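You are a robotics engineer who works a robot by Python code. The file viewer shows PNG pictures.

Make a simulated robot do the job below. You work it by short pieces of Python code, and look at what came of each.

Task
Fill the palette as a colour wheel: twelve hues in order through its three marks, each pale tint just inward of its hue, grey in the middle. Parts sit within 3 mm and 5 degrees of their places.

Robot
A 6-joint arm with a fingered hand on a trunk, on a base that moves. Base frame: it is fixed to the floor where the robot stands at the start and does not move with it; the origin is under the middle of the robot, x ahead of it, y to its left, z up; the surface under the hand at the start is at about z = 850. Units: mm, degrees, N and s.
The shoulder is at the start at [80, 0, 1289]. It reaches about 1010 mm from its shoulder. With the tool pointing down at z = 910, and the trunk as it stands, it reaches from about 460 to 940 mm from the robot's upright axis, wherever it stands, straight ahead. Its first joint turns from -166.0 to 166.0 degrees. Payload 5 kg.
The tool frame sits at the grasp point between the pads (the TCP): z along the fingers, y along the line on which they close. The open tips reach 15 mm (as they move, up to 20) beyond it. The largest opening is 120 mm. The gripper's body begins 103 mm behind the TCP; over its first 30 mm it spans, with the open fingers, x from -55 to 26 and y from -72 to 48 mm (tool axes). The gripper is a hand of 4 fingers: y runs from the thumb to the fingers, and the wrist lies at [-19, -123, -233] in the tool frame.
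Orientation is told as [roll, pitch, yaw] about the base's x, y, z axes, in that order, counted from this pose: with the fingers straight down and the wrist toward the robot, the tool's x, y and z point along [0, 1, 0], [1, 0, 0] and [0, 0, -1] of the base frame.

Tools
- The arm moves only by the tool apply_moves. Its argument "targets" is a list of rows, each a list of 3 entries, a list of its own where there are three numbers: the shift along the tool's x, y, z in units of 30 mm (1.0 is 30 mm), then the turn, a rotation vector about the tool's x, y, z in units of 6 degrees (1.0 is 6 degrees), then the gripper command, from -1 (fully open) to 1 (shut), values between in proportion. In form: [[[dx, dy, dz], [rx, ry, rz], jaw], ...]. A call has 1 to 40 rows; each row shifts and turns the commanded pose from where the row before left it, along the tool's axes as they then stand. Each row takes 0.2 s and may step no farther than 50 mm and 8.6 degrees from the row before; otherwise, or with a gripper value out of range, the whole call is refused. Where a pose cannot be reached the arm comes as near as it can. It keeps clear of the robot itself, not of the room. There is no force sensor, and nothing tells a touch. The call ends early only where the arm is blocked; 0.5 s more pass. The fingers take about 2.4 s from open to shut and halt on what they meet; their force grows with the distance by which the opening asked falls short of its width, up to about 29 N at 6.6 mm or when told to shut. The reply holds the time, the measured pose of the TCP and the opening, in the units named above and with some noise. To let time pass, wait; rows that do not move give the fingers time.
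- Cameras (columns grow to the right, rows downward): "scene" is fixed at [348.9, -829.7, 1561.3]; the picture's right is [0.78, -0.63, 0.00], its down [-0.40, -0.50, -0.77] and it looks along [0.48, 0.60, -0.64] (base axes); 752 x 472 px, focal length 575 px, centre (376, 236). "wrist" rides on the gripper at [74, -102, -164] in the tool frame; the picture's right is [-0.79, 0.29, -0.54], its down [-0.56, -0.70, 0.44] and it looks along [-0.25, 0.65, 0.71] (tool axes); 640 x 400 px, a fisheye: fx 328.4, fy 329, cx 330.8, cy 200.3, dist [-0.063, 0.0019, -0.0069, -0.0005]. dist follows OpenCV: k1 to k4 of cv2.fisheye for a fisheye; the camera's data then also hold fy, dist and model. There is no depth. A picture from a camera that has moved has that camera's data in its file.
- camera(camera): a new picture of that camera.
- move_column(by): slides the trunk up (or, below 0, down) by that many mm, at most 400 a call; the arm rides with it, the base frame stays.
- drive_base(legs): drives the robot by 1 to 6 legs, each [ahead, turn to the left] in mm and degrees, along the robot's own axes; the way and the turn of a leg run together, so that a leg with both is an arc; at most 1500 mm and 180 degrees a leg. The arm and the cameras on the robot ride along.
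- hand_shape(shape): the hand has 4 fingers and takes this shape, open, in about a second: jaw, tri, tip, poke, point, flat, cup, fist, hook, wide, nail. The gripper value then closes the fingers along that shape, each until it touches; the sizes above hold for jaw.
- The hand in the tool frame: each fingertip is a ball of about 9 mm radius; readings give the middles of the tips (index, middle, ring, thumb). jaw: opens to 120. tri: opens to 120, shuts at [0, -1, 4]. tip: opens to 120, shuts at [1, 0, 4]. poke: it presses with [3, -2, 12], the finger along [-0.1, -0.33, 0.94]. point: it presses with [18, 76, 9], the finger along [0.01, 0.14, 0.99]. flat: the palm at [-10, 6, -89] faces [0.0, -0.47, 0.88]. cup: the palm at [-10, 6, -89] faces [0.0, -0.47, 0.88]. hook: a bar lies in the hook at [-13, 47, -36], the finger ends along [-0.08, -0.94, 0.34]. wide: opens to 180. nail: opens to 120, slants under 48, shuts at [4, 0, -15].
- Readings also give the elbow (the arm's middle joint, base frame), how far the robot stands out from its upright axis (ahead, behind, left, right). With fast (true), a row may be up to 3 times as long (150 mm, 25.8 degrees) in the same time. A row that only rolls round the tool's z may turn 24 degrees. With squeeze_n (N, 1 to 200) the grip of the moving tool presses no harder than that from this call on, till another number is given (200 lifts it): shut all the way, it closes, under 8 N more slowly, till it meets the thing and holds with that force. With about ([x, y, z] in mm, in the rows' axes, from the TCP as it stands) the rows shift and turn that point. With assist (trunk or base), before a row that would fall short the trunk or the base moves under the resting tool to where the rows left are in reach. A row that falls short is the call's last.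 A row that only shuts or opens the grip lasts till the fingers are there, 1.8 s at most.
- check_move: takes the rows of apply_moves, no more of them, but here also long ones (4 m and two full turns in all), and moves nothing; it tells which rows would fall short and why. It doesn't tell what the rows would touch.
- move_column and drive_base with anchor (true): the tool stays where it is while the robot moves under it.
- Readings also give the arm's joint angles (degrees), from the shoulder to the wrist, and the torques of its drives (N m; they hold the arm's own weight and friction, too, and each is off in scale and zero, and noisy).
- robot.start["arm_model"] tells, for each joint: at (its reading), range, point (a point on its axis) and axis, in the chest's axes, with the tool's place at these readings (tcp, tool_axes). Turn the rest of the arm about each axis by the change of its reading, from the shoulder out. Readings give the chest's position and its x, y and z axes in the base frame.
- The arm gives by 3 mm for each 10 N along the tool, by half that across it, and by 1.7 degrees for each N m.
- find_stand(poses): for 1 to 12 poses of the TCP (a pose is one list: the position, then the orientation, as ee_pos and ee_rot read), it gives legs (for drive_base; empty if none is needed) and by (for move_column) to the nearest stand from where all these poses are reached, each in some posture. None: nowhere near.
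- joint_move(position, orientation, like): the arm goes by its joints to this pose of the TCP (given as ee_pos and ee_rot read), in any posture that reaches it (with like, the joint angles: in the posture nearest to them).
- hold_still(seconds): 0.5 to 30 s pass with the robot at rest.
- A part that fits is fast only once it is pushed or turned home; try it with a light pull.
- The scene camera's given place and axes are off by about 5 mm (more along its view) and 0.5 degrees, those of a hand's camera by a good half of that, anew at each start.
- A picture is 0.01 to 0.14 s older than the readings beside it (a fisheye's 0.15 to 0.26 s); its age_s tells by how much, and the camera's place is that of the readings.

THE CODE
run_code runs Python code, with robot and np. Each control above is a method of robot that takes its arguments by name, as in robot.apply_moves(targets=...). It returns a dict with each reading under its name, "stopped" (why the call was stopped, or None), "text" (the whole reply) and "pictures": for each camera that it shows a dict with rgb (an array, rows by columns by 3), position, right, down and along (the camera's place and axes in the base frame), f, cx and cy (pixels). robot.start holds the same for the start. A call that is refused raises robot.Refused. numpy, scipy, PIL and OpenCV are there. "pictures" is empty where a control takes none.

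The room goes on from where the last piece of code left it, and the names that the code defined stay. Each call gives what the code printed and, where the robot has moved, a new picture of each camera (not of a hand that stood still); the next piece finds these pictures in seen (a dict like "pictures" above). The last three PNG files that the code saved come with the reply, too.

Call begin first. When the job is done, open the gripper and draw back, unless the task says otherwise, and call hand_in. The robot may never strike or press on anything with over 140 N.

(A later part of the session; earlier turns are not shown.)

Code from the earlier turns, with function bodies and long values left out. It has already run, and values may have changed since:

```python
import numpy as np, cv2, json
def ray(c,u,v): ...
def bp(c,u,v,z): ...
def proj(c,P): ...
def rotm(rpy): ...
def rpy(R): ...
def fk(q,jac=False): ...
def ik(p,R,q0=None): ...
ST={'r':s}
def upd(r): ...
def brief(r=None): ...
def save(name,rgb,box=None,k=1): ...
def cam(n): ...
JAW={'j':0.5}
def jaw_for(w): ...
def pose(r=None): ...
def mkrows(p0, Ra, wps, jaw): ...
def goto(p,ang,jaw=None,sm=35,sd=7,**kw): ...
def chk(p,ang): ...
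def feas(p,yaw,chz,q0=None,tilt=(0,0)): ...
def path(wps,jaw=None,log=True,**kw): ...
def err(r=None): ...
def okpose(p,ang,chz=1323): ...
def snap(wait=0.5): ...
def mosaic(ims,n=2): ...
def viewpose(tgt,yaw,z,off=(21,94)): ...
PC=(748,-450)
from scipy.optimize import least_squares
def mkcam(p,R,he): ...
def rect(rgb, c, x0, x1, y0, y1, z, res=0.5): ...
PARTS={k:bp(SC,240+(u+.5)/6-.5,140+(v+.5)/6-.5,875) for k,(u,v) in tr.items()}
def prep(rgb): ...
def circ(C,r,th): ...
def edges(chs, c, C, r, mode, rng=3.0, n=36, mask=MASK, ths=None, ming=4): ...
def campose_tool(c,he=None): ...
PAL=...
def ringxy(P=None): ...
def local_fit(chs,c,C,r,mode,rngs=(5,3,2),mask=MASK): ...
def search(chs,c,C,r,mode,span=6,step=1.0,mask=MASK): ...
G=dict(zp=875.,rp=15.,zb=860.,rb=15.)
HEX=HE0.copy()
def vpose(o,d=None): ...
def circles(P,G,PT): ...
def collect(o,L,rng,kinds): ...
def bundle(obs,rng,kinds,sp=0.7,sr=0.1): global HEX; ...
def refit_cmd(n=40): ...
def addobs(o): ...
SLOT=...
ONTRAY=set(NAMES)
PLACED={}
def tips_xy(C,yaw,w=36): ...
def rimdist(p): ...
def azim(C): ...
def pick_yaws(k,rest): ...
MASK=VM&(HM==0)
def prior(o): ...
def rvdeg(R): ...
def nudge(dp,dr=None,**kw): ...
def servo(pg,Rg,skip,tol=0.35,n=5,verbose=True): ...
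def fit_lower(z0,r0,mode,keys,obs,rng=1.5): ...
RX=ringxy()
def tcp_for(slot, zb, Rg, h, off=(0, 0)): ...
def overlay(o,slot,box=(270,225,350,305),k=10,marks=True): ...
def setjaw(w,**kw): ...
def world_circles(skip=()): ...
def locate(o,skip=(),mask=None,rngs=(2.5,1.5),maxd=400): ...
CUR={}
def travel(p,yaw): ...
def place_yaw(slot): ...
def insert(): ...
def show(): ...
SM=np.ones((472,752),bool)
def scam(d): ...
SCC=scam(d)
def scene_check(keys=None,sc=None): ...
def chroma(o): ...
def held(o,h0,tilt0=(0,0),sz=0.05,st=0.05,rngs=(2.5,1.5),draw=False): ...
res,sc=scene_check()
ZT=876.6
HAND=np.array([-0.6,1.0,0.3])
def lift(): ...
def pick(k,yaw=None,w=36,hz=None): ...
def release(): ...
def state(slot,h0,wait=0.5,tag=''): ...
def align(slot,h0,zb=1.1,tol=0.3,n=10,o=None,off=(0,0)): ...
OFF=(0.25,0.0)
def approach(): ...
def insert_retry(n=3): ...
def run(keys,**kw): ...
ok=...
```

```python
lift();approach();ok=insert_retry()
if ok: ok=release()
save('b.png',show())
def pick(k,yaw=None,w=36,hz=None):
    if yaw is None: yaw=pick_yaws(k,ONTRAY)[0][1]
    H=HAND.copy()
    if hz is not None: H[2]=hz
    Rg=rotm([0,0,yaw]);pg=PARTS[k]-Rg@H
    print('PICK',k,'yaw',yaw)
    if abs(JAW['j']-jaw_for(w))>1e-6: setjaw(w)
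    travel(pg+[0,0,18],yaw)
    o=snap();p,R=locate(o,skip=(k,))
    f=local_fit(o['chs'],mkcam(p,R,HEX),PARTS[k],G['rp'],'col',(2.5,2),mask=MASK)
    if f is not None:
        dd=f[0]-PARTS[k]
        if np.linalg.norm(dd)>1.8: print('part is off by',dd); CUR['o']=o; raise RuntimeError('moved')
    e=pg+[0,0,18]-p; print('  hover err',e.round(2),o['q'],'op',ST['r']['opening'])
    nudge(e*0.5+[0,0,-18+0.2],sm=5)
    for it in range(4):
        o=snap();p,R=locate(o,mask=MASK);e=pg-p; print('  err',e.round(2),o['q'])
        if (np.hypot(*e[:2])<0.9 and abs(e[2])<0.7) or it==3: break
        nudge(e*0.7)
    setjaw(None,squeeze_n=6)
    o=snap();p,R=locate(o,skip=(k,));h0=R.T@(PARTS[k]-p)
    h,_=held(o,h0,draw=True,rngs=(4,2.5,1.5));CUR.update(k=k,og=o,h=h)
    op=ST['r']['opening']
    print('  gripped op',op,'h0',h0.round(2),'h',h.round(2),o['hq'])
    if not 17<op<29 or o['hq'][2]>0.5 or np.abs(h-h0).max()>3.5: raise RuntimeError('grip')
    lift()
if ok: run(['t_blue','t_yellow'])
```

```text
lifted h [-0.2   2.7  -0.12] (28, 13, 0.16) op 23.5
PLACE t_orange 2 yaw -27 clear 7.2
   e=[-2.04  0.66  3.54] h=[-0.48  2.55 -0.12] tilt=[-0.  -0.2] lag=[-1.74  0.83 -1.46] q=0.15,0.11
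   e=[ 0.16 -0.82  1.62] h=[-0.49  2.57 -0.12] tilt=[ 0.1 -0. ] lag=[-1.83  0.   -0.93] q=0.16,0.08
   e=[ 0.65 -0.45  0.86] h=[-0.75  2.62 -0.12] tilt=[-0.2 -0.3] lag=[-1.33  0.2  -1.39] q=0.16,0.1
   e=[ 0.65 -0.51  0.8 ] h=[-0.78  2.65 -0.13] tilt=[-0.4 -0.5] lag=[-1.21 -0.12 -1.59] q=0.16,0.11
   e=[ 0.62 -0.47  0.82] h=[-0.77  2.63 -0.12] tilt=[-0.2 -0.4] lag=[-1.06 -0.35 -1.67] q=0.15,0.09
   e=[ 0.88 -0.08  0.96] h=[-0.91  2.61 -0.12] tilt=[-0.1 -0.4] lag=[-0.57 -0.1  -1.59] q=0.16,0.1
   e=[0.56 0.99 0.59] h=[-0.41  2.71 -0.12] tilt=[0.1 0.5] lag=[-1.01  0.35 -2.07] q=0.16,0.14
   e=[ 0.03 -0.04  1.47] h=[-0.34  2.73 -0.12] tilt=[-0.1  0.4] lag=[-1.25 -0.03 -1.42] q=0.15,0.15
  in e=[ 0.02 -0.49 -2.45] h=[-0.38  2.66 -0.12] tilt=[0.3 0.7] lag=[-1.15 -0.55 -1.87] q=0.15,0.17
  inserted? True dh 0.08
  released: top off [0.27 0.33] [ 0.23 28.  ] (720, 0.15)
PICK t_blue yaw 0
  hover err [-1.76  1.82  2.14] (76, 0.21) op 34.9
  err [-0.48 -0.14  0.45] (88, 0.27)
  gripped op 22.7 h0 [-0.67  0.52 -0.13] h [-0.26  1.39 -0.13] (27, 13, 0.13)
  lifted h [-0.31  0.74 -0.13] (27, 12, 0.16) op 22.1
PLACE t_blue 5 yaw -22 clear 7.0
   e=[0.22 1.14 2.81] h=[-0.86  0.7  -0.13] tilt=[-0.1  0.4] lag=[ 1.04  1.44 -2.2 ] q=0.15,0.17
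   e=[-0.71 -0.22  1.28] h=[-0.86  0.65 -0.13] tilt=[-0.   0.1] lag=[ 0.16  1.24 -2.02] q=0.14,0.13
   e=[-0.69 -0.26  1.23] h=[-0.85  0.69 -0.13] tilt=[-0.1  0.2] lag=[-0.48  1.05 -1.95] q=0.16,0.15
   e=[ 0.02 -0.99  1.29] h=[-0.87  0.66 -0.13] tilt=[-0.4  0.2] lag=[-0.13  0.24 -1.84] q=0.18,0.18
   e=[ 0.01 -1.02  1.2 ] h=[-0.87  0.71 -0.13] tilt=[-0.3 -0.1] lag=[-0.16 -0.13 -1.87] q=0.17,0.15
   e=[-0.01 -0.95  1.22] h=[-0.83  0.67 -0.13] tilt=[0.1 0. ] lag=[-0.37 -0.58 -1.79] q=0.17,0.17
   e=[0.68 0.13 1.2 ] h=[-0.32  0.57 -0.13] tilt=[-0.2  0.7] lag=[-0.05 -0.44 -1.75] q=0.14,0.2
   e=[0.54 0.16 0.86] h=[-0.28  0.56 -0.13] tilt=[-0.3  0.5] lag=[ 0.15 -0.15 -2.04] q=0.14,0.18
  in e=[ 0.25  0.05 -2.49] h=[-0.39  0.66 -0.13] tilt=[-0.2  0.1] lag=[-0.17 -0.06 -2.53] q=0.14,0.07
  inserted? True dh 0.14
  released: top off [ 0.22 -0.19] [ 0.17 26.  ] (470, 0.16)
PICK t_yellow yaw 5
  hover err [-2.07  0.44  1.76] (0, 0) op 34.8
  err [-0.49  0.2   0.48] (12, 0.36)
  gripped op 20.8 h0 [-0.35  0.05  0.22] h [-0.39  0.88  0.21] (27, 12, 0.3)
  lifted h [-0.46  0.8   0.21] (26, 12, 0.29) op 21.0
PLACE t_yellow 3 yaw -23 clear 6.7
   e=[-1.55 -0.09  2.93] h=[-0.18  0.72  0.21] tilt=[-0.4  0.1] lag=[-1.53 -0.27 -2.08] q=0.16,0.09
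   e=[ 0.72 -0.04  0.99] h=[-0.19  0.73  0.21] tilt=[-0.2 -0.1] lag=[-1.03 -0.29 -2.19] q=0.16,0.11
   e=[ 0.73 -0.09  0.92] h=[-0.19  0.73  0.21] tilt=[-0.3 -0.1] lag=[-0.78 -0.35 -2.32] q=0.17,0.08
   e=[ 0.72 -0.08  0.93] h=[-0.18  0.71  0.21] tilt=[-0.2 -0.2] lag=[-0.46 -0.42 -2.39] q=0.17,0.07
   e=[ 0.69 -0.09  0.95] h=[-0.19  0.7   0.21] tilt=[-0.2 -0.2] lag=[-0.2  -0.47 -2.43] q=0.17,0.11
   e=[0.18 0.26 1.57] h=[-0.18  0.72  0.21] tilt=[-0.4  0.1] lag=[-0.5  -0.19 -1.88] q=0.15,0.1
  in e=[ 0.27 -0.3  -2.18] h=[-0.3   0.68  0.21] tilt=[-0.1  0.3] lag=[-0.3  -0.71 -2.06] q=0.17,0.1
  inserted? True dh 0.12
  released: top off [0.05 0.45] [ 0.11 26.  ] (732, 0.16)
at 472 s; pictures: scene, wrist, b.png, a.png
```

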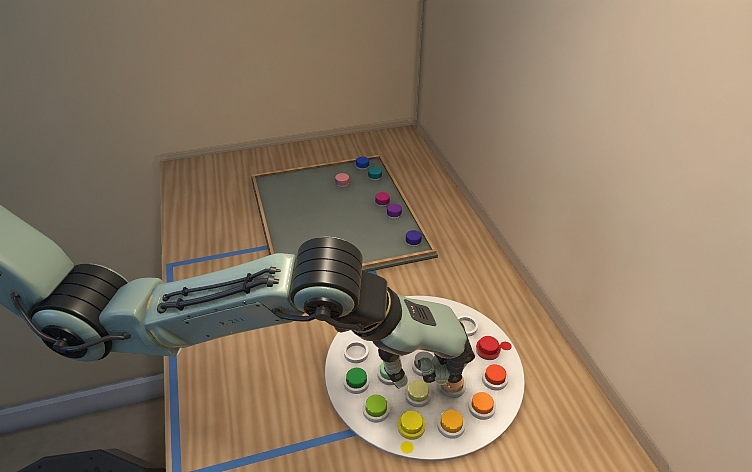

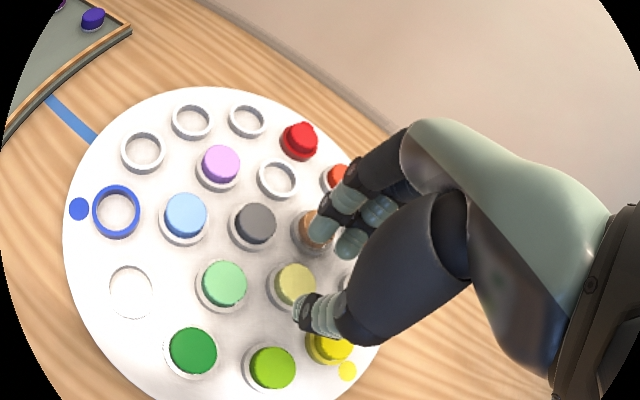

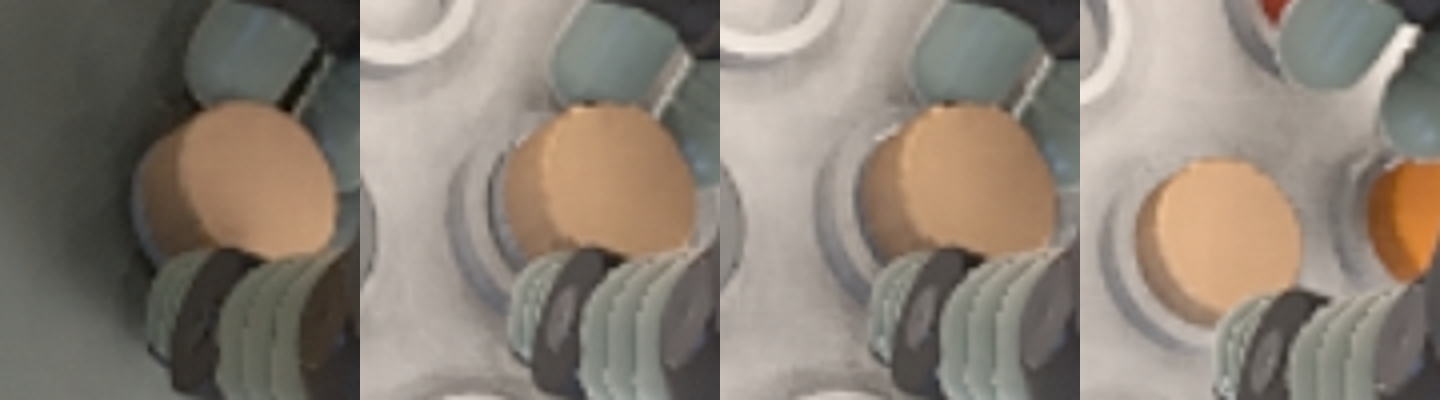

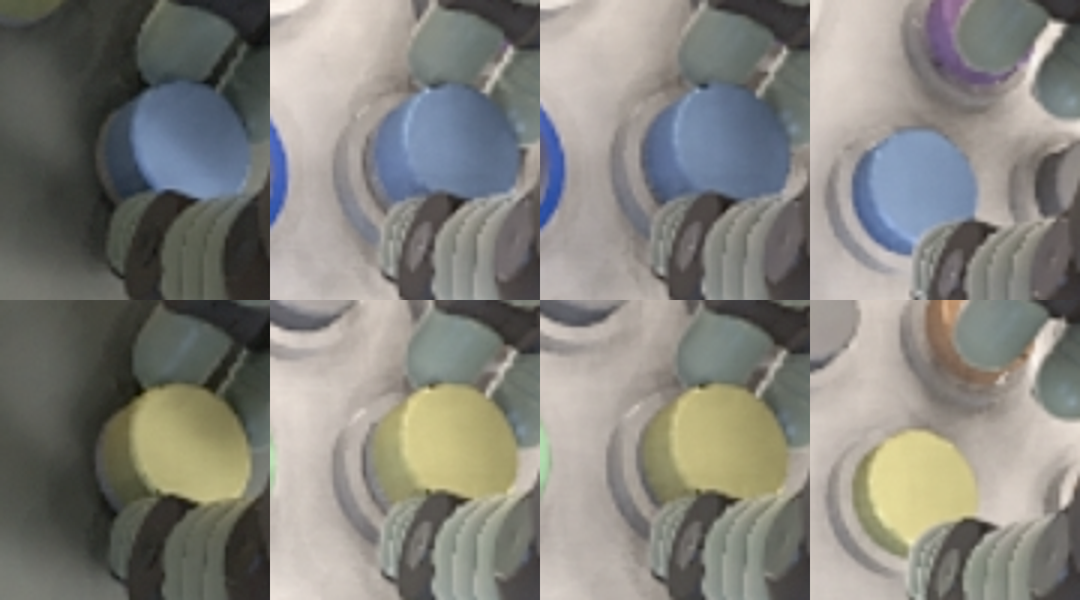

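```python
refit_cmd(6)
for k_ in ['indigo','violet','magenta','t_red','teal','blue']:
    print(k_,[(y,float(c),float(r_)) for _,y,c,r_ in pick_yaws(k_,ONTRAY)[:5]])
C=PARTS['indigo']
for yaw in range(-75,35,8): print(yaw,[round(rimdist(t),1) for t in tips_xy(C,yaw,34)],okpose([C[0],C[1],876],yaw))
```

```text
refit [ 0.01  0.01 -0.27] [-0.83  0.31 -1.25] res sd [1.07 0.85 1.17]
indigo [(-7, 55.7, 2.0), (-2, 53.4, 2.3), (-12, 58.1, 1.5), (3, 51.2, 2.4), (-17, 60.5, 0.7)]
violet [(-16, 22.9, 6.9), (-11, 20.5, 6.2), (-21, 24.7, 7.8), (-26, 22.4, 7.2), (-6, 18.2, 5.7)]
magenta [(-7, 19.7, 16.5), (-2, 22.0, 16.2), (-12, 17.2, 17.0), (3, 24.4, 16.1), (-17, 14.8, 17.7)]
t_red [(1, 23.1, 54.3), (6, 23.0, 52.7), (-4, 23.6, 56.1), (11, 23.2, 51.3), (-9, 24.4, 58.0)]
teal [(-21, 23.0, 5.2), (-16, 23.0, 4.3), (-1, 20.8, 2.9), (-11, 23.4, 3.6), (-6, 23.3, 3.1)]
blue [(-17, 17.1, 8.5), (-12, 19.6, 6.4), (-22, 14.6, 10.7), (-27, 12.2, 13.0), (-32, 9.8, 15.3)]
-75 [np.float64(2.0), np.float64(8.6), np.float64(42.2)] True
-67 [np.float64(0.4), np.float64(9.7), np.float64(45.1)] True
-59 [np.float64(0.6), np.float64(11.2), np.float64(47.6)] True
-51 [np.float64(1.2), np.float64(10.0), np.float64(48.6)] True
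-43 [np.float64(1.2), np.float64(7.1), np.float64(45.2)] True
-35 [np.float64(0.8), np.float64(4.5), np.float64(41.5)] True
-27 [np.float64(0.3), np.float64(2.3), np.float64(37.8)] True
-19 [np.float64(1.8), np.float64(0.6), np.float64(34.0)] True
-11 [np.float64(3.7), np.float64(0.6), np.float64(30.2)] True
-3 [np.float64(6.1), np.float64(1.3), np.float64(26.5)] True
5 [np.float64(8.9), np.float64(1.5), np.float64(23.0)] True
13 [np.float64(12.1), np.float64(1.1), np.float64(19.7)] True
21 [np.float64(15.4), np.float64(0.3), np.float64(16.8)] True
29 [np.float64(19.0), np.float64(1.1), np.float64(14.2)] True
at 472 s; pictures: none, as the robot has not moved
```

```python
run(['indigo'],yaw=-3,w=35,hz=1.2)
import shutil; shutil.copy('a.png','b.png')
if 'indigo' in PLACED: run(['violet','magenta'],hz=0.6)
```

```text
PICK indigo yaw -3
  hover err [ 0.57  0.38 -1.03] (160, 0.16) op 34.0
  err [-0.88  1.84 -0.91] (177, 0.17)
  err [ 0.2   0.44 -1.22] (177, 0.16)
  err [-0.33 -0.04 -0.88] (177, 0.18)
  err [-0.34  0.1  -0.51] (173, 0.17)
  gripped op 23.6 h0 [-1.61  2.49  0.41] h [-1.19  3.31  0.41] (28, 13, 0.21)
  lifted h [-1.29  2.89  0.41] (27, 13, 0.18) op 23.6
PLACE indigo 16 yaw -34 clear 18.8
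   e=[-0.98  0.11  5.19] h=[-1.25  2.83  0.42] tilt=[1.2 0.5] lag=[-0.47 -0.26  0.19] q=0.16,0.17
   e=[-0.14  0.79  0.64] h=[-1.21  2.48  0.42] tilt=[0.7 0.7] lag=[-0.65  0.31 -0.27] q=0.17,0.18
   e=[-0.3   0.79  0.59] h=[-1.22  2.38  0.42] tilt=[0.4 0.4] lag=[-1.04  0.89 -0.6 ] q=0.19,0.2
   e=[0.16 0.51 0.53] h=[-1.21  2.08  0.42] tilt=[0.4 0.7] lag=[-0.67  0.73 -0.87] q=0.15,0.18
   e=[0.37 0.09 1.26] h=[-1.24  2.21  0.42] tilt=[0.2 0.6] lag=[-0.67  0.68 -0.33] q=0.19,0.15
  in e=[-0.14  0.35 -2.35] h=[-0.98  2.14  0.42] tilt=[0.3 1. ] lag=[-1.32  0.63 -0.68] q=0.17,0.14
  inserted? True dh 0.27
  released: top off [ 0.71 -0.16] [ 0.11 22.  ] (238, 0.19)
PICK violet yaw -16
  hover err [-0.7  -0.34 -0.31] (118, 0.14) op 34.3
  err [ 0.93  0.7  -0.37] (137, 0.18)
  err [ 0.33 -0.01  0.6 ] (132, 0.15)
  gripped op 19.6 h0 [-0.49  1.25  0.07] h [-0.63  2.17  0.07] (27, 13, 0.16)
  lifted h [-0.66  2.03  0.07] (27, 13, 0.13) op 19.6
PLACE violet 17 yaw -14 clear 7.3
   e=[-0.46  1.99  3.6 ] h=[-0.87  1.82  0.07] tilt=[ 0.7 -0. ] lag=[-0.01  2.11 -1.41] q=0.17,0.11
   e=[ 0.5  -0.24  0.89] h=[-0.84  1.8   0.07] tilt=[0.8 0.2] lag=[ 0.28  1.8  -1.61] q=0.2,0.11
   e=[ 0.59 -0.34  0.84] h=[-0.85  1.82  0.07] tilt=[ 0.7 -0.2] lag=[ 0.49  1.63 -1.8 ] q=0.21,0.11
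   e=[ 0.2  -0.62  2.12] h=[-0.86  1.81  0.07] tilt=[ 0.8 -0.1] lag=[ 0.34  1.12 -0.62] q=0.19,0.11
   e=[-0.42 -0.16  2.86] h=[-0.84  1.81  0.07] tilt=[ 0.7 -0. ] lag=[-0.34  1.19  0.55] q=0.15,0.1
   e=[-0.44 -0.32  1.66] h=[-0.86  1.83  0.07] tilt=[ 0.7 -0.1] lag=[-0.62  1.11 -0.03] q=0.2,0.1
   e=[-0.43 -0.45  1.31] h=[-0.83  1.81  0.07] tilt=[ 0.8 -0.1] lag=[-0.79  0.74 -0.18] q=0.19,0.1
   e=[-0.31 -0.65  1.1 ] h=[-0.87  1.83  0.07] tilt=[ 0.7 -0.3] lag=[-1.02  0.39 -0.09] q=0.19,0.11
   e=[ 0.6  -0.76  0.64] h=[-0.86  1.83  0.07] tilt=[ 0.6 -0.3] lag=[-0.42  0.   -0.43] q=0.19,0.08
   e=[ 1.27 -0.31  1.19] h=[-0.89  1.83  0.07] tilt=[ 0.6 -0.2] lag=[ 0.36  0.15 -0.14] q=0.18,0.09
   e=[0.21 0.5  1.8 ] h=[-0.86  1.82  0.07] tilt=[ 0.6 -0.1] lag=[-0.32  0.76  0.5 ] q=0.17,0.1
  in e=[ 0.49  0.17 -2.29] h=[-0.88  1.81  0.07] tilt=[ 0.6 -0.2] lag=[-0.04  0.45  0.21] q=0.17,0.1
  inserted? True dh 0.02
  released: top off [ 0.54 -0.2 ] [ 0.21 26.  ] (279, 0.15)
PICK magenta yaw -7
  hover err [ 3.04 -0.27 -0.01] (85, 0.13) op 35.7
  err [-1.05 -1.03 -0.48] (103, 0.18)
  err [-0.88  0.28  1.07] (98, 0.2)
  err [0.18 0.96 0.13] (105, 0.14)
  err [ 0.34 -0.45  0.15] (99, 0.14)
  gripped op 22.3 h0 [-0.94  1.28  0.46] h [-1.41  0.03  0.46] (26, 12, 0.13)
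  lifted h [-1.38 -0.21  0.46] (25, 12, 0.14) op 22.2
PLACE magenta 18 yaw -34 clear 11.1
   e=[-0.39 -0.23  2.92] h=[-0.88  0.02  0.46] tilt=[0.8 0.4] lag=[-0.68 -0.71 -2.08] q=0.19,0.14
   e=[0.73 0.36 1.3 ] h=[-0.93  0.05  0.46] tilt=[0.6 0.4] lag=[-0.21 -0.29 -1.88] q=0.18,0.12
   e=[ 0.5  -0.1   1.25] h=[-1.47  0.04  0.46] tilt=[0.3 1.2] lag=[ 0.05 -0.17 -1.81] q=0.19,0.21
  in e=[ 0.33 -0.   -1.78] h=[-1.24 -0.07  0.46] tilt=[0.8 0.8] lag=[-0.06 -0.31 -1.58] q=0.19,0.15
  in2 e=[ 0.28 -0.02 -3.07] h=[-1.23 -0.07  0.46] tilt=[1.  1.1] lag=[-0.14 -0.36 -1.68] q=0.17,0.19
  inserted? True dh 0.27
  released: top off [ 0.56 -0.28] [ 0.18 25.  ] (253, 0.18)
at 550 s; pictures: scene, wrist, b.png, a.png
```

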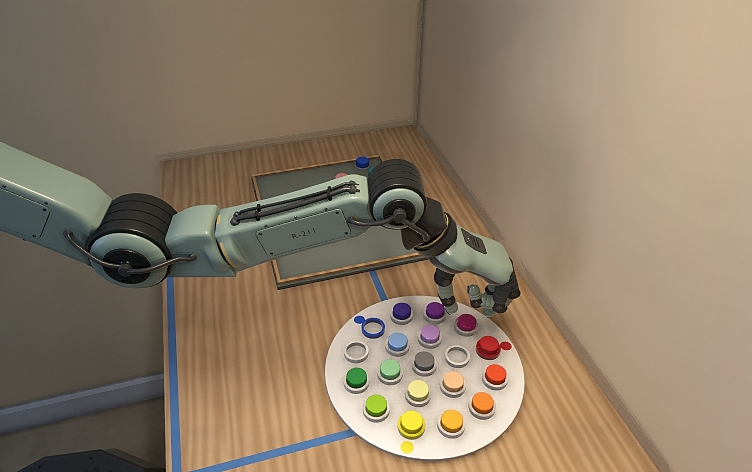

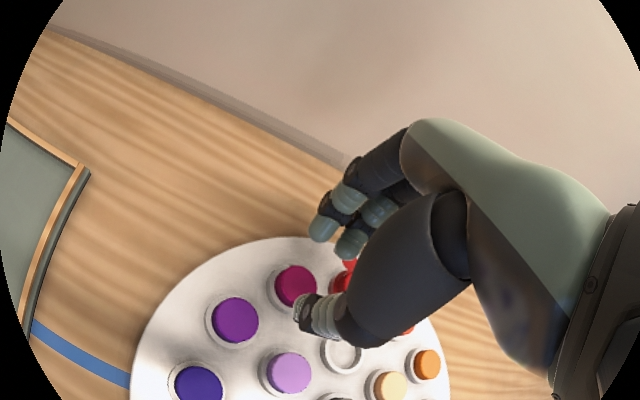

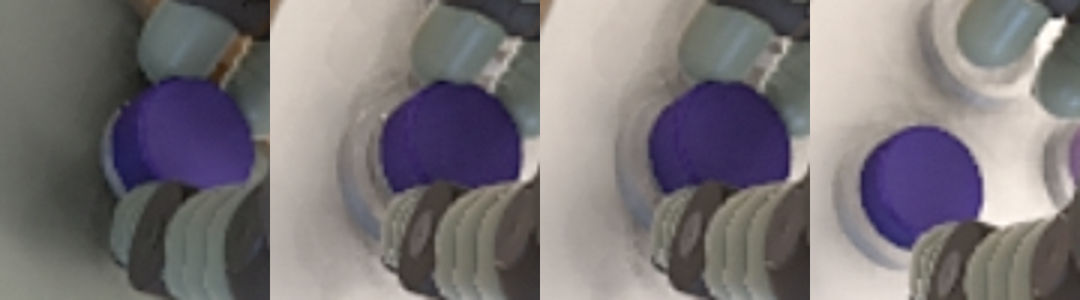

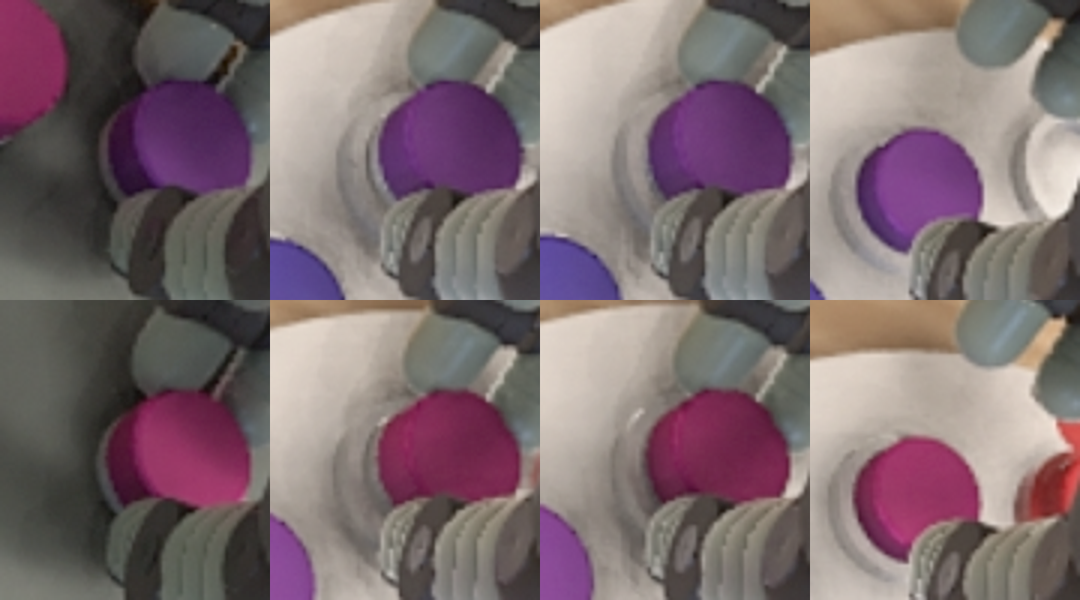

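```python
run(['teal','blue','t_red'],hz=0.7)
```

```text
PICK teal yaw -21
  hover err [ 0.22 -0.21  1.22] (53, 0.17) op 35.7
  err [ 0.99  0.11 -0.79] (71, 0.19)
  err [ 0.3   0.11 -0.16] (67, 0.26)
  gripped op 20.1 h0 [-0.5   1.29  1.16] h [-1.42 -0.78  1.16] (25, 12, 0.11)
  lifted h [-1.69 -0.93  1.16] (25, 11, 0.08) op 20.7
PLACE teal 14 yaw -37 clear 14.8
   e=[0.67 0.39 4.19] h=[-1.49 -0.73  1.16] tilt=[0.5 0.5] lag=[ 0.65  0.35 -0.8 ] q=0.17,0.16
   e=[0.85 0.16 1.33] h=[-1.46 -0.7   1.16] tilt=[0.6 0.5] lag=[ 1.22  0.49 -0.57] q=0.15,0.18
   e=[ 0.16 -0.75  1.04] h=[-1.47 -0.72  1.16] tilt=[0.7 0.3] lag=[ 0.93 -0.3  -0.72] q=0.18,0.13
   e=[ 0.33 -0.77  1.  ] h=[-1.43 -0.69  1.16] tilt=[0.7 0.5] lag=[ 0.96 -0.72 -0.8 ] q=0.18,0.16
   e=[-0.51 -0.25  1.07] h=[-1.48 -0.69  1.16] tilt=[0.6 0.3] lag=[ 0.22 -0.6  -0.77] q=0.16,0.16
   e=[-0.53 -0.22  1.08] h=[-1.46 -0.7   1.16] tilt=[0.8 0.5] lag=[-0.05 -0.6  -0.75] q=0.16,0.15
   e=[-0.56 -0.19  1.09] h=[-1.47 -0.7   1.16] tilt=[0.7 0.4] lag=[-0.42 -0.74 -0.76] q=0.17,0.2
   e=[0.24 0.24 0.77] h=[-1.47 -0.66  1.16] tilt=[0.6 0.4] lag=[ 0.01 -0.39 -1.1 ] q=0.15,0.16
  in e=[-0.83  0.22 -1.59] h=[-1.4  -0.65  1.16] tilt=[0.3 0.7] lag=[-1.18 -0.5  -0.69] q=0.17,0.16
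  in2 e=[-0.86 -0.19 -3.06] h=[-1.43 -0.63  1.16] tilt=[0.6 0.5] lag=[-1.14 -0.89 -0.96] q=0.2,0.18
  inserted? True dh 0.05
  released: top off [0.03 0.12] [ 0.13 24.  ] (342, 0.17)
PICK blue yaw -17
  hover err [ 1.31 -1.27  0.16] (19, 0.38) op 36.1
  err [ 0.97  0.49 -0.72] (34, 0.21)
  err [ 1.02  0.51 -0.64] (35, 0.24)
  err [0.27 0.04 1.23] (31, 0.32)
  err [0.35 0.01 1.25] (32, 0.31)
  gripped op 22.2 h0 [-0.73  1.22 -0.4 ] h [-0.09  1.42 -0.4 ] (27, 13, 0.1)
  lifted h [-0.04  1.25 -0.4 ] (27, 13, 0.1) op 22.3
PLACE blue 15 yaw -9 clear 7.1
   e=[-2.32 -1.27  6.41] h=[-0.36  1.27 -0.4 ] tilt=[1.  0.4] lag=[-1.98 -1.15  1.41] q=0.18,0.15
   e=[0.88 0.32 0.35] h=[-0.45  1.32 -0.4 ] tilt=[1.1 0.6] lag=[-1.39 -0.76  0.65] q=0.18,0.19
   e=[0.86 0.3  0.33] h=[-0.49  1.31 -0.4 ] tilt=[1.  0.5] lag=[-1.   -0.55  0.18] q=0.17,0.18
   e=[0.81 0.3  0.33] h=[-0.48  1.27 -0.4 ] tilt=[1.1 0.7] lag=[-0.76 -0.51 -0.13] q=0.17,0.16
   e=[-0.47  0.47 -0.01] h=[-0.47  1.26 -0.4 ] tilt=[1.2 0.8] lag=[-1.66 -0.23 -0.72] q=0.17,0.22
   e=[-0.55  0.72  0.31] h=[ 0.01  1.09 -0.4 ] tilt=[1.  0.8] lag=[-2.04 -0.22 -0.93] q=0.16,0.25
   e=[ 0.82 -0.41  1.08] h=[-0.01  1.13 -0.4 ] tilt=[0.3 0.1] lag=[-1.03 -0.62 -0.52] q=0.18,0.12
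   e=[ 0.45 -0.7   1.1 ] h=[-0.36  0.9  -0.4 ] tilt=[-0.1 -0.3] lag=[-0.86 -0.77 -0.56] q=0.18,0.13
   e=[ 0.38 -0.26  1.16] h=[-0.42  0.91 -0.4 ] tilt=[-0.1 -0.1] lag=[-1.17 -0.74 -0.6 ] q=0.19,0.2
  in e=[ 0.22 -0.55 -0.47] h=[-0.71  0.69 -0.4 ] tilt=[ 0.1 -0.3] lag=[-1.05 -0.76  0.93] q=0.19,0.14
  in2 e=[ 0.09 -0.81 -2.28] h=[-0.59  0.55 -0.4 ] tilt=[1.  0.8] lag=[-0.96 -1.33  0.32] q=0.18,0.19
  inserted? True dh 0.4
  released: top off [0.62 0.15] [ 0.19 26.  ] (263, 0.19)
PICK t_red yaw 1
  hover err [2.19 0.97 0.39] (0, 0) op 36.2
  err [ 0.74  0.05 -0.82] (18, 0.31)
  err [-0.42  0.06  0.09] (17, 0.22)
  gripped op 21.8 h0 [-0.69  0.5   1.04] h [-0.27  0.54  1.03] (26, 13, 0.19)
  lifted h [-0.41  0.56  1.03] (26, 13, 0.19) op 21.5
PLACE t_red 1 yaw -68 clear 3.9
   e=[-0.43  0.55  4.98] h=[-0.61  0.85  1.03] tilt=[ 0.3 -1. ] lag=[-0.06  1.06 -0.03] q=0.27,0.18
   e=[ 1.05 -0.59  1.44] h=[-0.65  0.84  1.03] tilt=[ 0.  -0.7] lag=[0.7  0.47 0.31] q=0.24,0.19
   e=[ 0.95 -0.51  1.46] h=[-0.66  0.83  1.03] tilt=[ 0.1 -0.6] lag=[1.11 0.17 0.54] q=0.26,0.19
   e=[ 1.11 -0.7   0.36] h=[-0.67  0.83  1.03] tilt=[-0.  -0.7] lag=[ 1.55 -0.2  -0.41] q=0.26,0.2
   e=[-0.23 -0.99 -0.46] h=[-0.52  0.63  1.03] tilt=[-0.4 -0.5] lag=[ 0.38 -0.91 -1.57] q=0.26,0.21
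   e=[ 0.5  -0.2   0.61] h=[-0.51  0.59  1.03] tilt=[-0.3 -0.5] lag=[ 1.09 -0.55 -1.03] q=0.26,0.2
  in e=[-0.05  0.49 -1.23] h=[-0.09  0.37  1.03] tilt=[-0.4 -0.2] lag=[ 0.17 -0.21 -0.25] q=0.26,0.16
  in2 e=[ 0.03  0.3  -2.45] h=[-0.13  0.39  1.03] tilt=[-0.3 -0. ] lag=[ 0.27 -0.41 -0.28] q=0.22,0.12
  inserted? True dh 0.43
  released: top off [0.53 0.51] [ 0.17 23.  ] (295, 0.25)
at 638 s; pictures: scene, wrist, a.png
```

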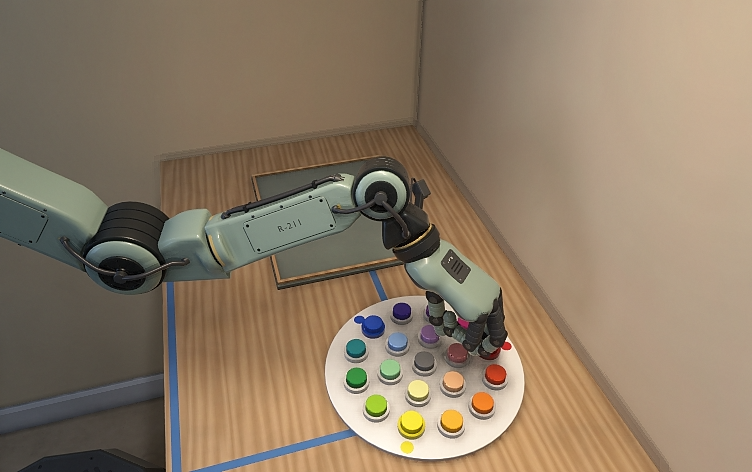

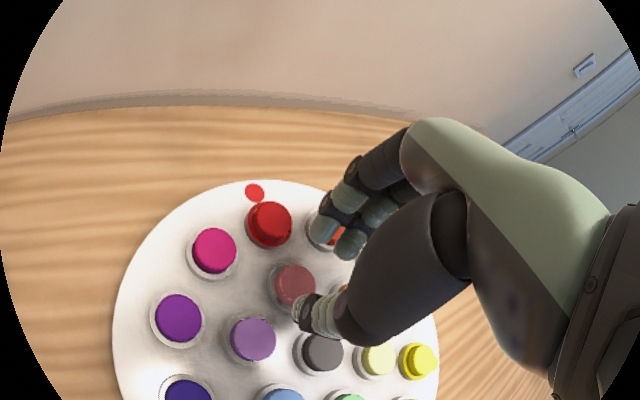

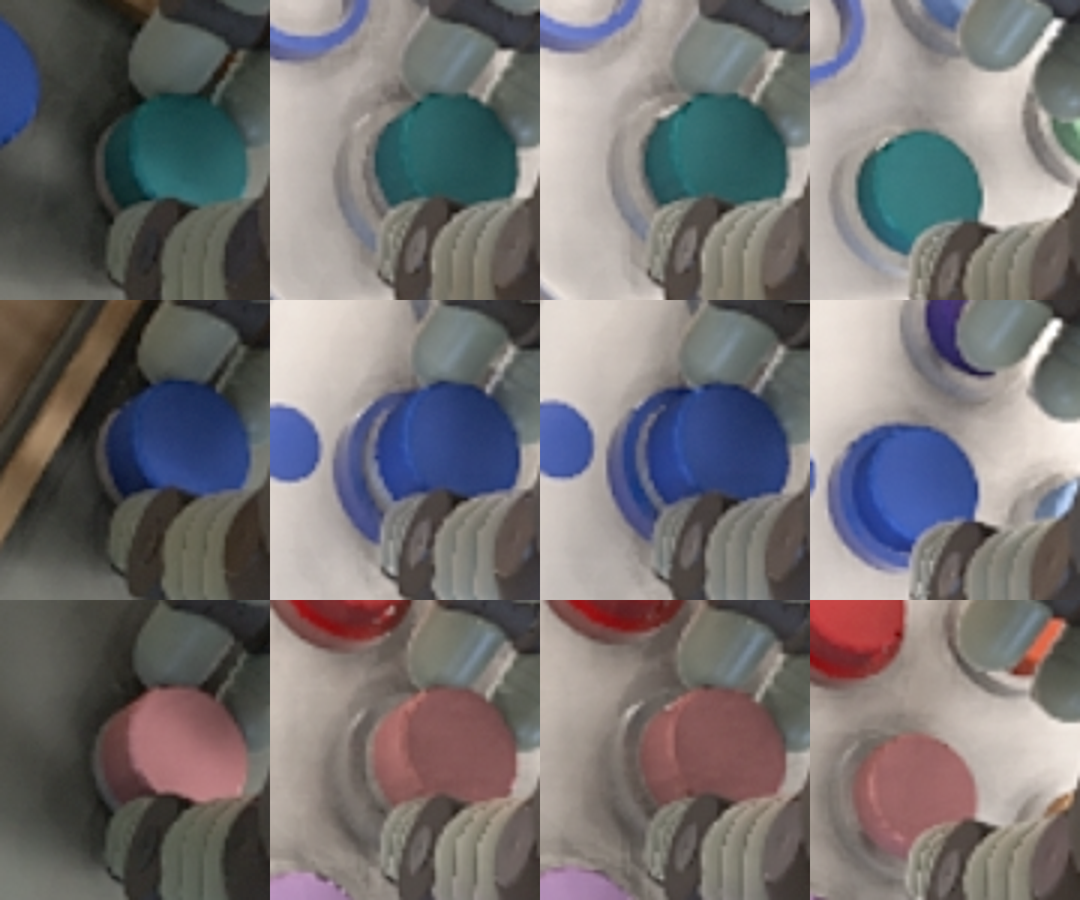

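```python
nudge([0,0,45],sm=12)
views=[(viewpose(PC,-70,965),[0,0,-70]),(viewpose(PC,-40,965,(-20,90)),[0,15,-40]),(viewpose(PC,0,965,(30,90)),[0,0,0]),(viewpose(PC,-40,965,(60,100)),[0,-15,-40]),(viewpose(PC,-40,965,(10,90)),[-15,0,-40])]
FV=[]
for p,a in views:
    if not okpose(p,a): print('skip');continue
    goto(p,a);o=snap();locate(o,mask=MASK);FV.append(o)
goto([700,-150,1030],-15)
r=setjaw(120); r=upd(robot.hold_still(seconds=1.5)); brief()
sc=cam('scene');chs_s=prep(sc['rgb'])
VV=[(mkcam(*o['T'],HEX),o['chs'],MASK) for o in FV]+[(SCC,chs_s,SM)]
for k_ in sorted(SLOT,key=SLOT.get):
    x=np.r_[RX[SLOT[k_]],ZT,0,0]
    for rg in (2.5,1.5):
        D=[]
        for c,ch,m in VV:
            th,uv,nn,g=edges(ch,c,x[:3],G['rp'],'col',rg,mask=m);D.append((c,th,uv,nn))
        def f(x):
            out=[]
            for c,th,uv,nn in D:
                X=circ(x[:3],G['rp'],th);X[:,2]+=G['rp']*(np.radians(x[3])*np.cos(th)+np.radians(x[4])*np.sin(th))
                out.append(((proj(c,X)-uv)*nn).sum(1))
            return np.concatenate(out)
        so=least_squares(f,x,loss='cauchy',f_scale=.4);x=so.x
    print(f"{SLOT[k_]:2d} {k_:10s} off {np.hypot(*(x[:2]-RX[SLOT[k_]])):.2f} top above floor {x[2]-PAL['zf']:.1f} tilt {np.hypot(*x[3:]):.1f} res {np.median(np.abs(so.fun)):.2f}")
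save('a.png',sc['rgb'],(315,285,535,470),5)
save('b.png',rect(FV[2]['cam']['rgb'],mkcam(*FV[2]['T'],HEX),590,905,-612,-298,ZT,0.35))
```

```text
STOPPED time: 651.6
ee_pos: [700.7, -161.8, 1022.1]
ee_rot: [-0.5, -0.1, -15.7]
opening: 35.4
shape: tri
fingertips: [[10.6, 25.1, 3.5], [-10.9, 26.4, 5.3], [-33.1, -8.6, -65.7], [-0.2, -29.4, 4.0]]
joint angles: [20.8, 26.2, 0.0, 125.9, 3.0, -115.0, -3.2]
joint torques: [0.4, 20.91, 0.02, 8.2, 0.21, 1.09, 0.2]
elbow: [396.5, -76.6, 975.0]
out of reach, approached as far as the arm can: row 11 (row 11: joint 5 at its end (1 is at the shoulder); short by 12.0 mm and 1.0 degrees)
joints allow a turn about the tool's z of: [10.0, -10.0]
trunk travel left (down, up): [-601.0, 239.0]
robot x, y, heading: [117.8, 2.0, -0.1]
stands out: [654.0, 296.0, 338.0, 338.0]
chest position: [116.5, -0.8, 1322.1]
chest axes: [[1.0, -0.0002, -0.0001], [0.0002, 1.0, 0.0004], [0.0001, -0.0004, 1.0]]
Traceback (most recent call last):
  File "code44", line 8, in <module>
    goto([700,-150,1030],-15)
    ~~~~^^^^^^^^^^^^^^^^^^^^^
  File "code6", line 29, in goto
    return path([(p,R,sm,sd)],jaw,**kw)
  File "code12", line 13, in path
    print('STOPPED',r['text']); raise RuntimeError('stopped')
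                                ^^^^^^^^^^^^^^^^^^^^^^^^^^^^^
RuntimeError: stopped
at 652 s; pictures: scene, wrist
```

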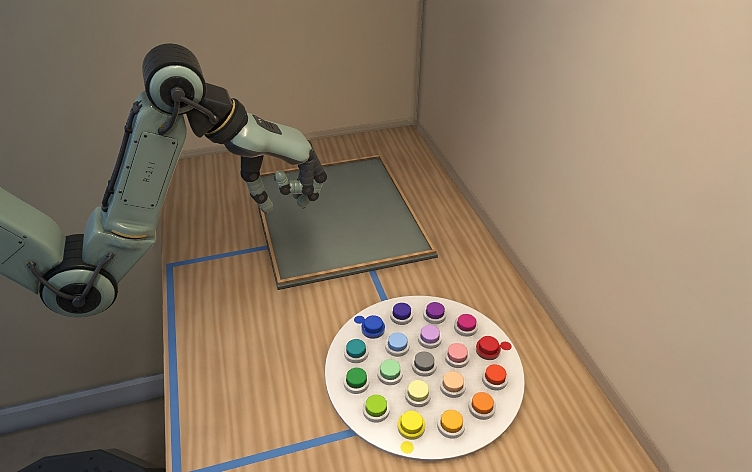

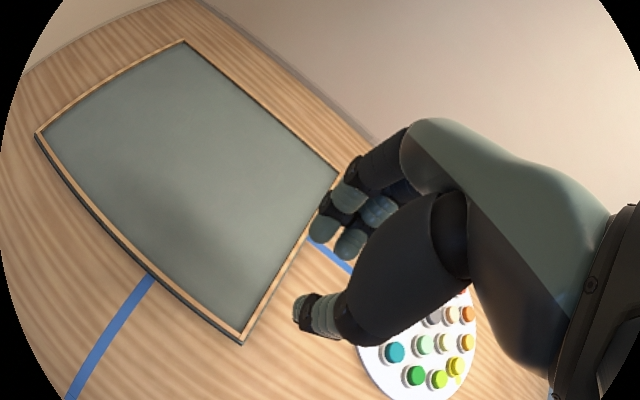

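```python
r=upd(robot.move_column(by=100))
r=setjaw(120); r=upd(robot.hold_still(seconds=2)); brief()
sc=cam('scene');chs_s=prep(sc['rgb'])
VV=[(mkcam(*o['T'],HEX),o['chs'],MASK) for o in FV]+[(SCC,chs_s,SM)]
for k_ in sorted(SLOT,key=SLOT.get):
    x=np.r_[RX[SLOT[k_]],ZT,0,0]
    for rg in (2.5,1.5):
        D=[]
        for c,ch,m in VV:
            th,uv,nn,g=edges(ch,c,x[:3],G['rp'],'col',rg,mask=m);D.append((c,th,uv,nn))
        def f(x):
            out=[]
            for c,th,uv,nn in D:
                X=circ(x[:3],G['rp'],th);X[:,2]+=G['rp']*(np.radians(x[3])*np.cos(th)+np.radians(x[4])*np.sin(th))
                out.append(((proj(c,X)-uv)*nn).sum(1))
            return np.concatenate(out)
        so=least_squares(f,x,loss='cauchy',f_scale=.4);x=so.x
    print(f"{SLOT[k_]:2d} {k_:10s} off {np.hypot(*(x[:2]-RX[SLOT[k_]])):.2f} top above floor {x[2]-PAL['zf']:.1f} tilt {np.hypot(*x[3:]):.1f} res {np.median(np.abs(so.fun)):.2f}")
save('a.png',sc['rgb'],(315,285,535,470),5)
save('b.png',rect(FV[2]['cam']['rgb'],mkcam(*FV[2]['T'],HEX),590,905,-612,-298,ZT,0.35))
```

```text
t 657.4 pos [700.7, -163.2, 1123.3] rot [-0.4, -0.1, -15.7] open 113.9 stopped None q [21.0, 26.3, 0.0, 125.9, 3.2, -115.2, -3.2] elbow [397.2, -77.7, 1075.3]
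 0 grey       off 0.34 top above floor 17.2 tilt 0.8 res 0.14
 1 t_red      off 0.62 top above floor 17.2 tilt 2.1 res 0.14
 2 t_orange   off 0.48 top above floor 16.8 tilt 1.8 res 0.21
 3 t_yellow   off 0.38 top above floor 16.7 tilt 0.9 res 0.26
 4 t_green    off 0.43 top above floor 17.6 tilt 2.7 res 0.22
 5 t_blue     off 0.47 top above floor 17.3 tilt 2.3 res 0.21
 6 t_violet   off 0.09 top above floor 17.2 tilt 1.7 res 0.22
 7 red        off 0.36 top above floor 16.8 tilt 1.0 res 0.17
 8 vermilion  off 0.33 top above floor 16.8 tilt 0.8 res 0.12
 9 orange     off 0.32 top above floor 16.8 tilt 0.3 res 0.14
10 amber      off 0.26 top above floor 17.0 tilt 1.1 res 0.16
11 yellow     off 0.19 top above floor 16.8 tilt 0.3 res 0.12
12 lime       off 0.29 top above floor 17.1 tilt 0.1 res 0.16
13 green      off 0.44 top above floor 17.1 tilt 0.6 res 0.16
14 teal       off 0.35 top above floor 17.0 tilt 1.0 res 0.15
15 blue       off 0.67 top above floor 16.9 tilt 0.9 res 0.15
16 indigo     off 0.52 top above floor 17.0 tilt 0.3 res 0.12
17 violet     off 0.56 top above floor 16.9 tilt 0.5 res 0.13
18 magenta    off 0.61 top above floor 16.9 tilt 0.4 res 0.13
at 657 s; pictures: scene, wrist, a.png, b.png
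```

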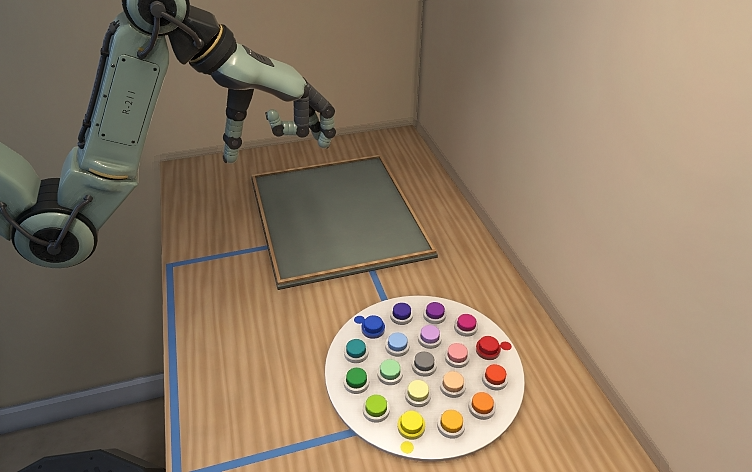

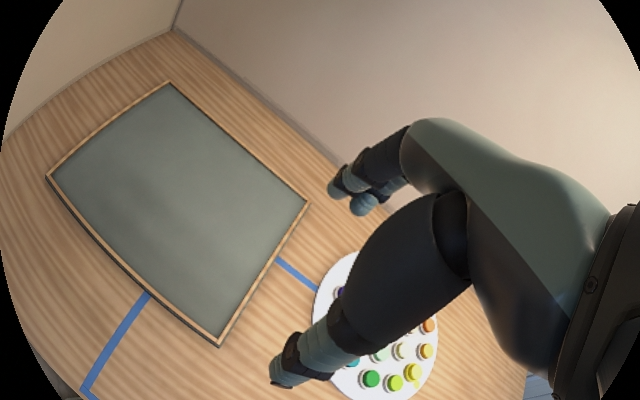

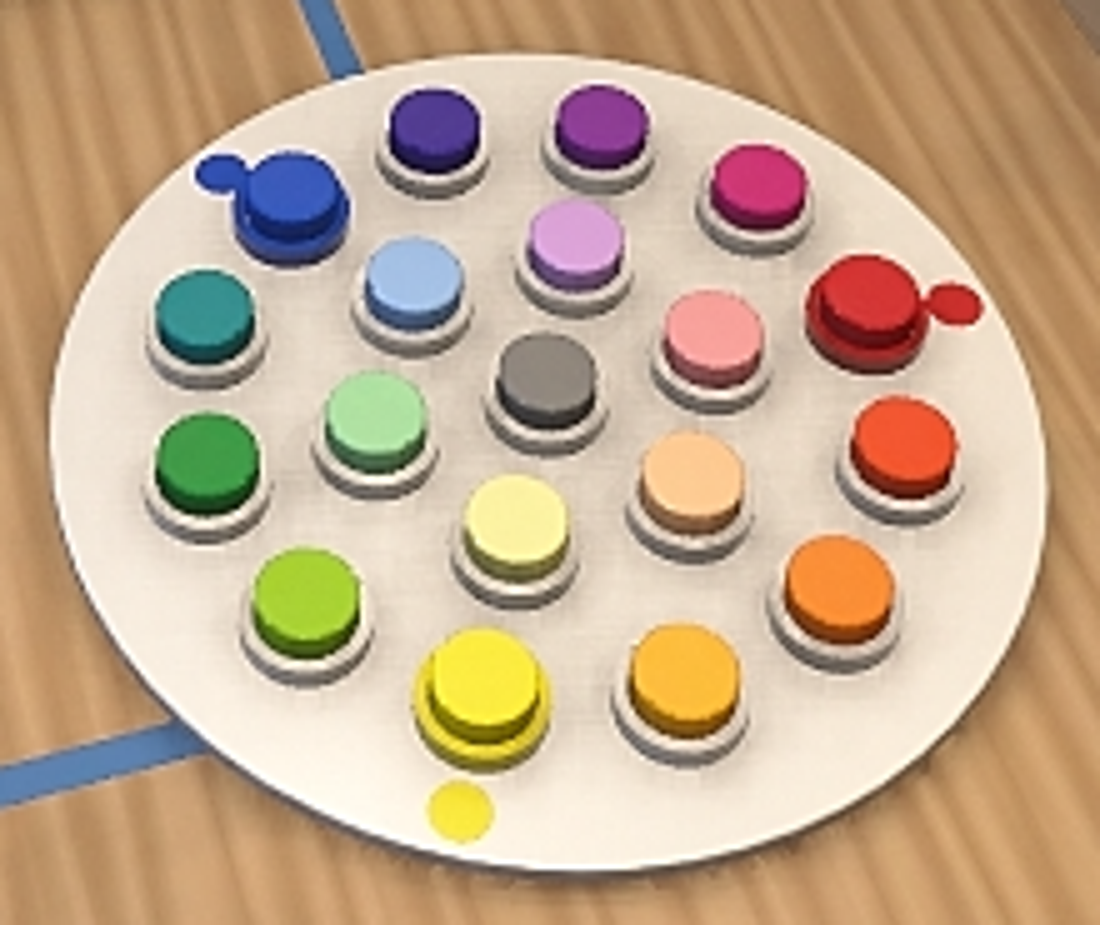

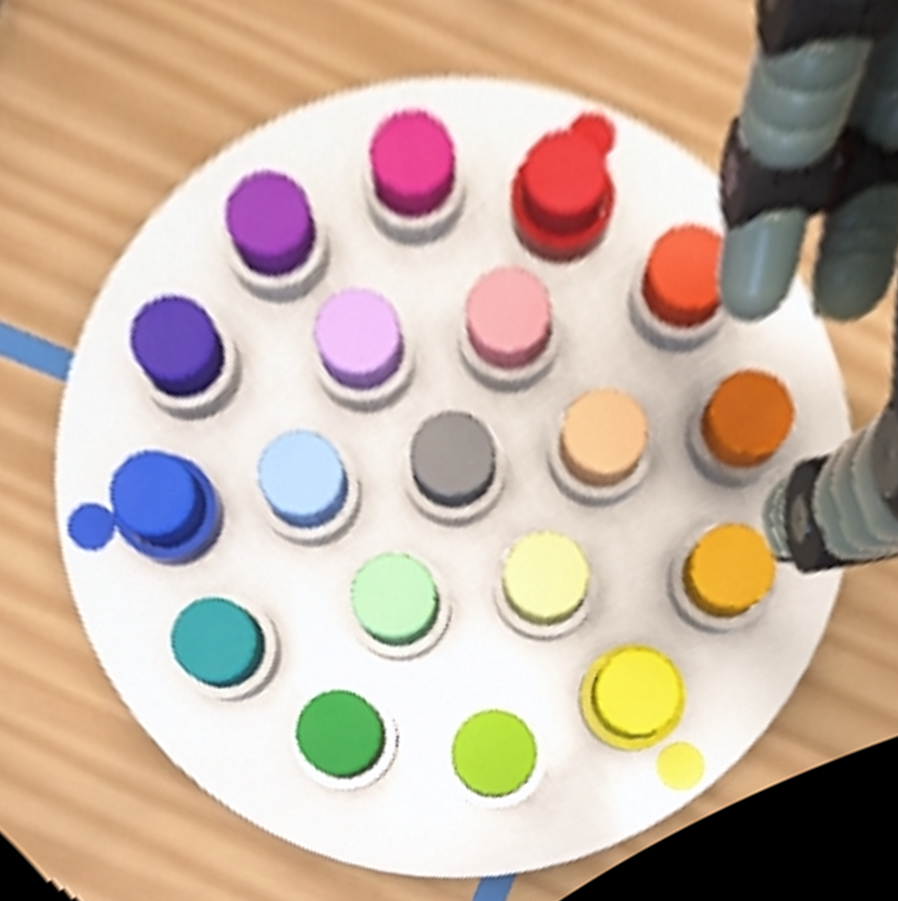

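Request:
hand_in()

```text
Handed in.
```

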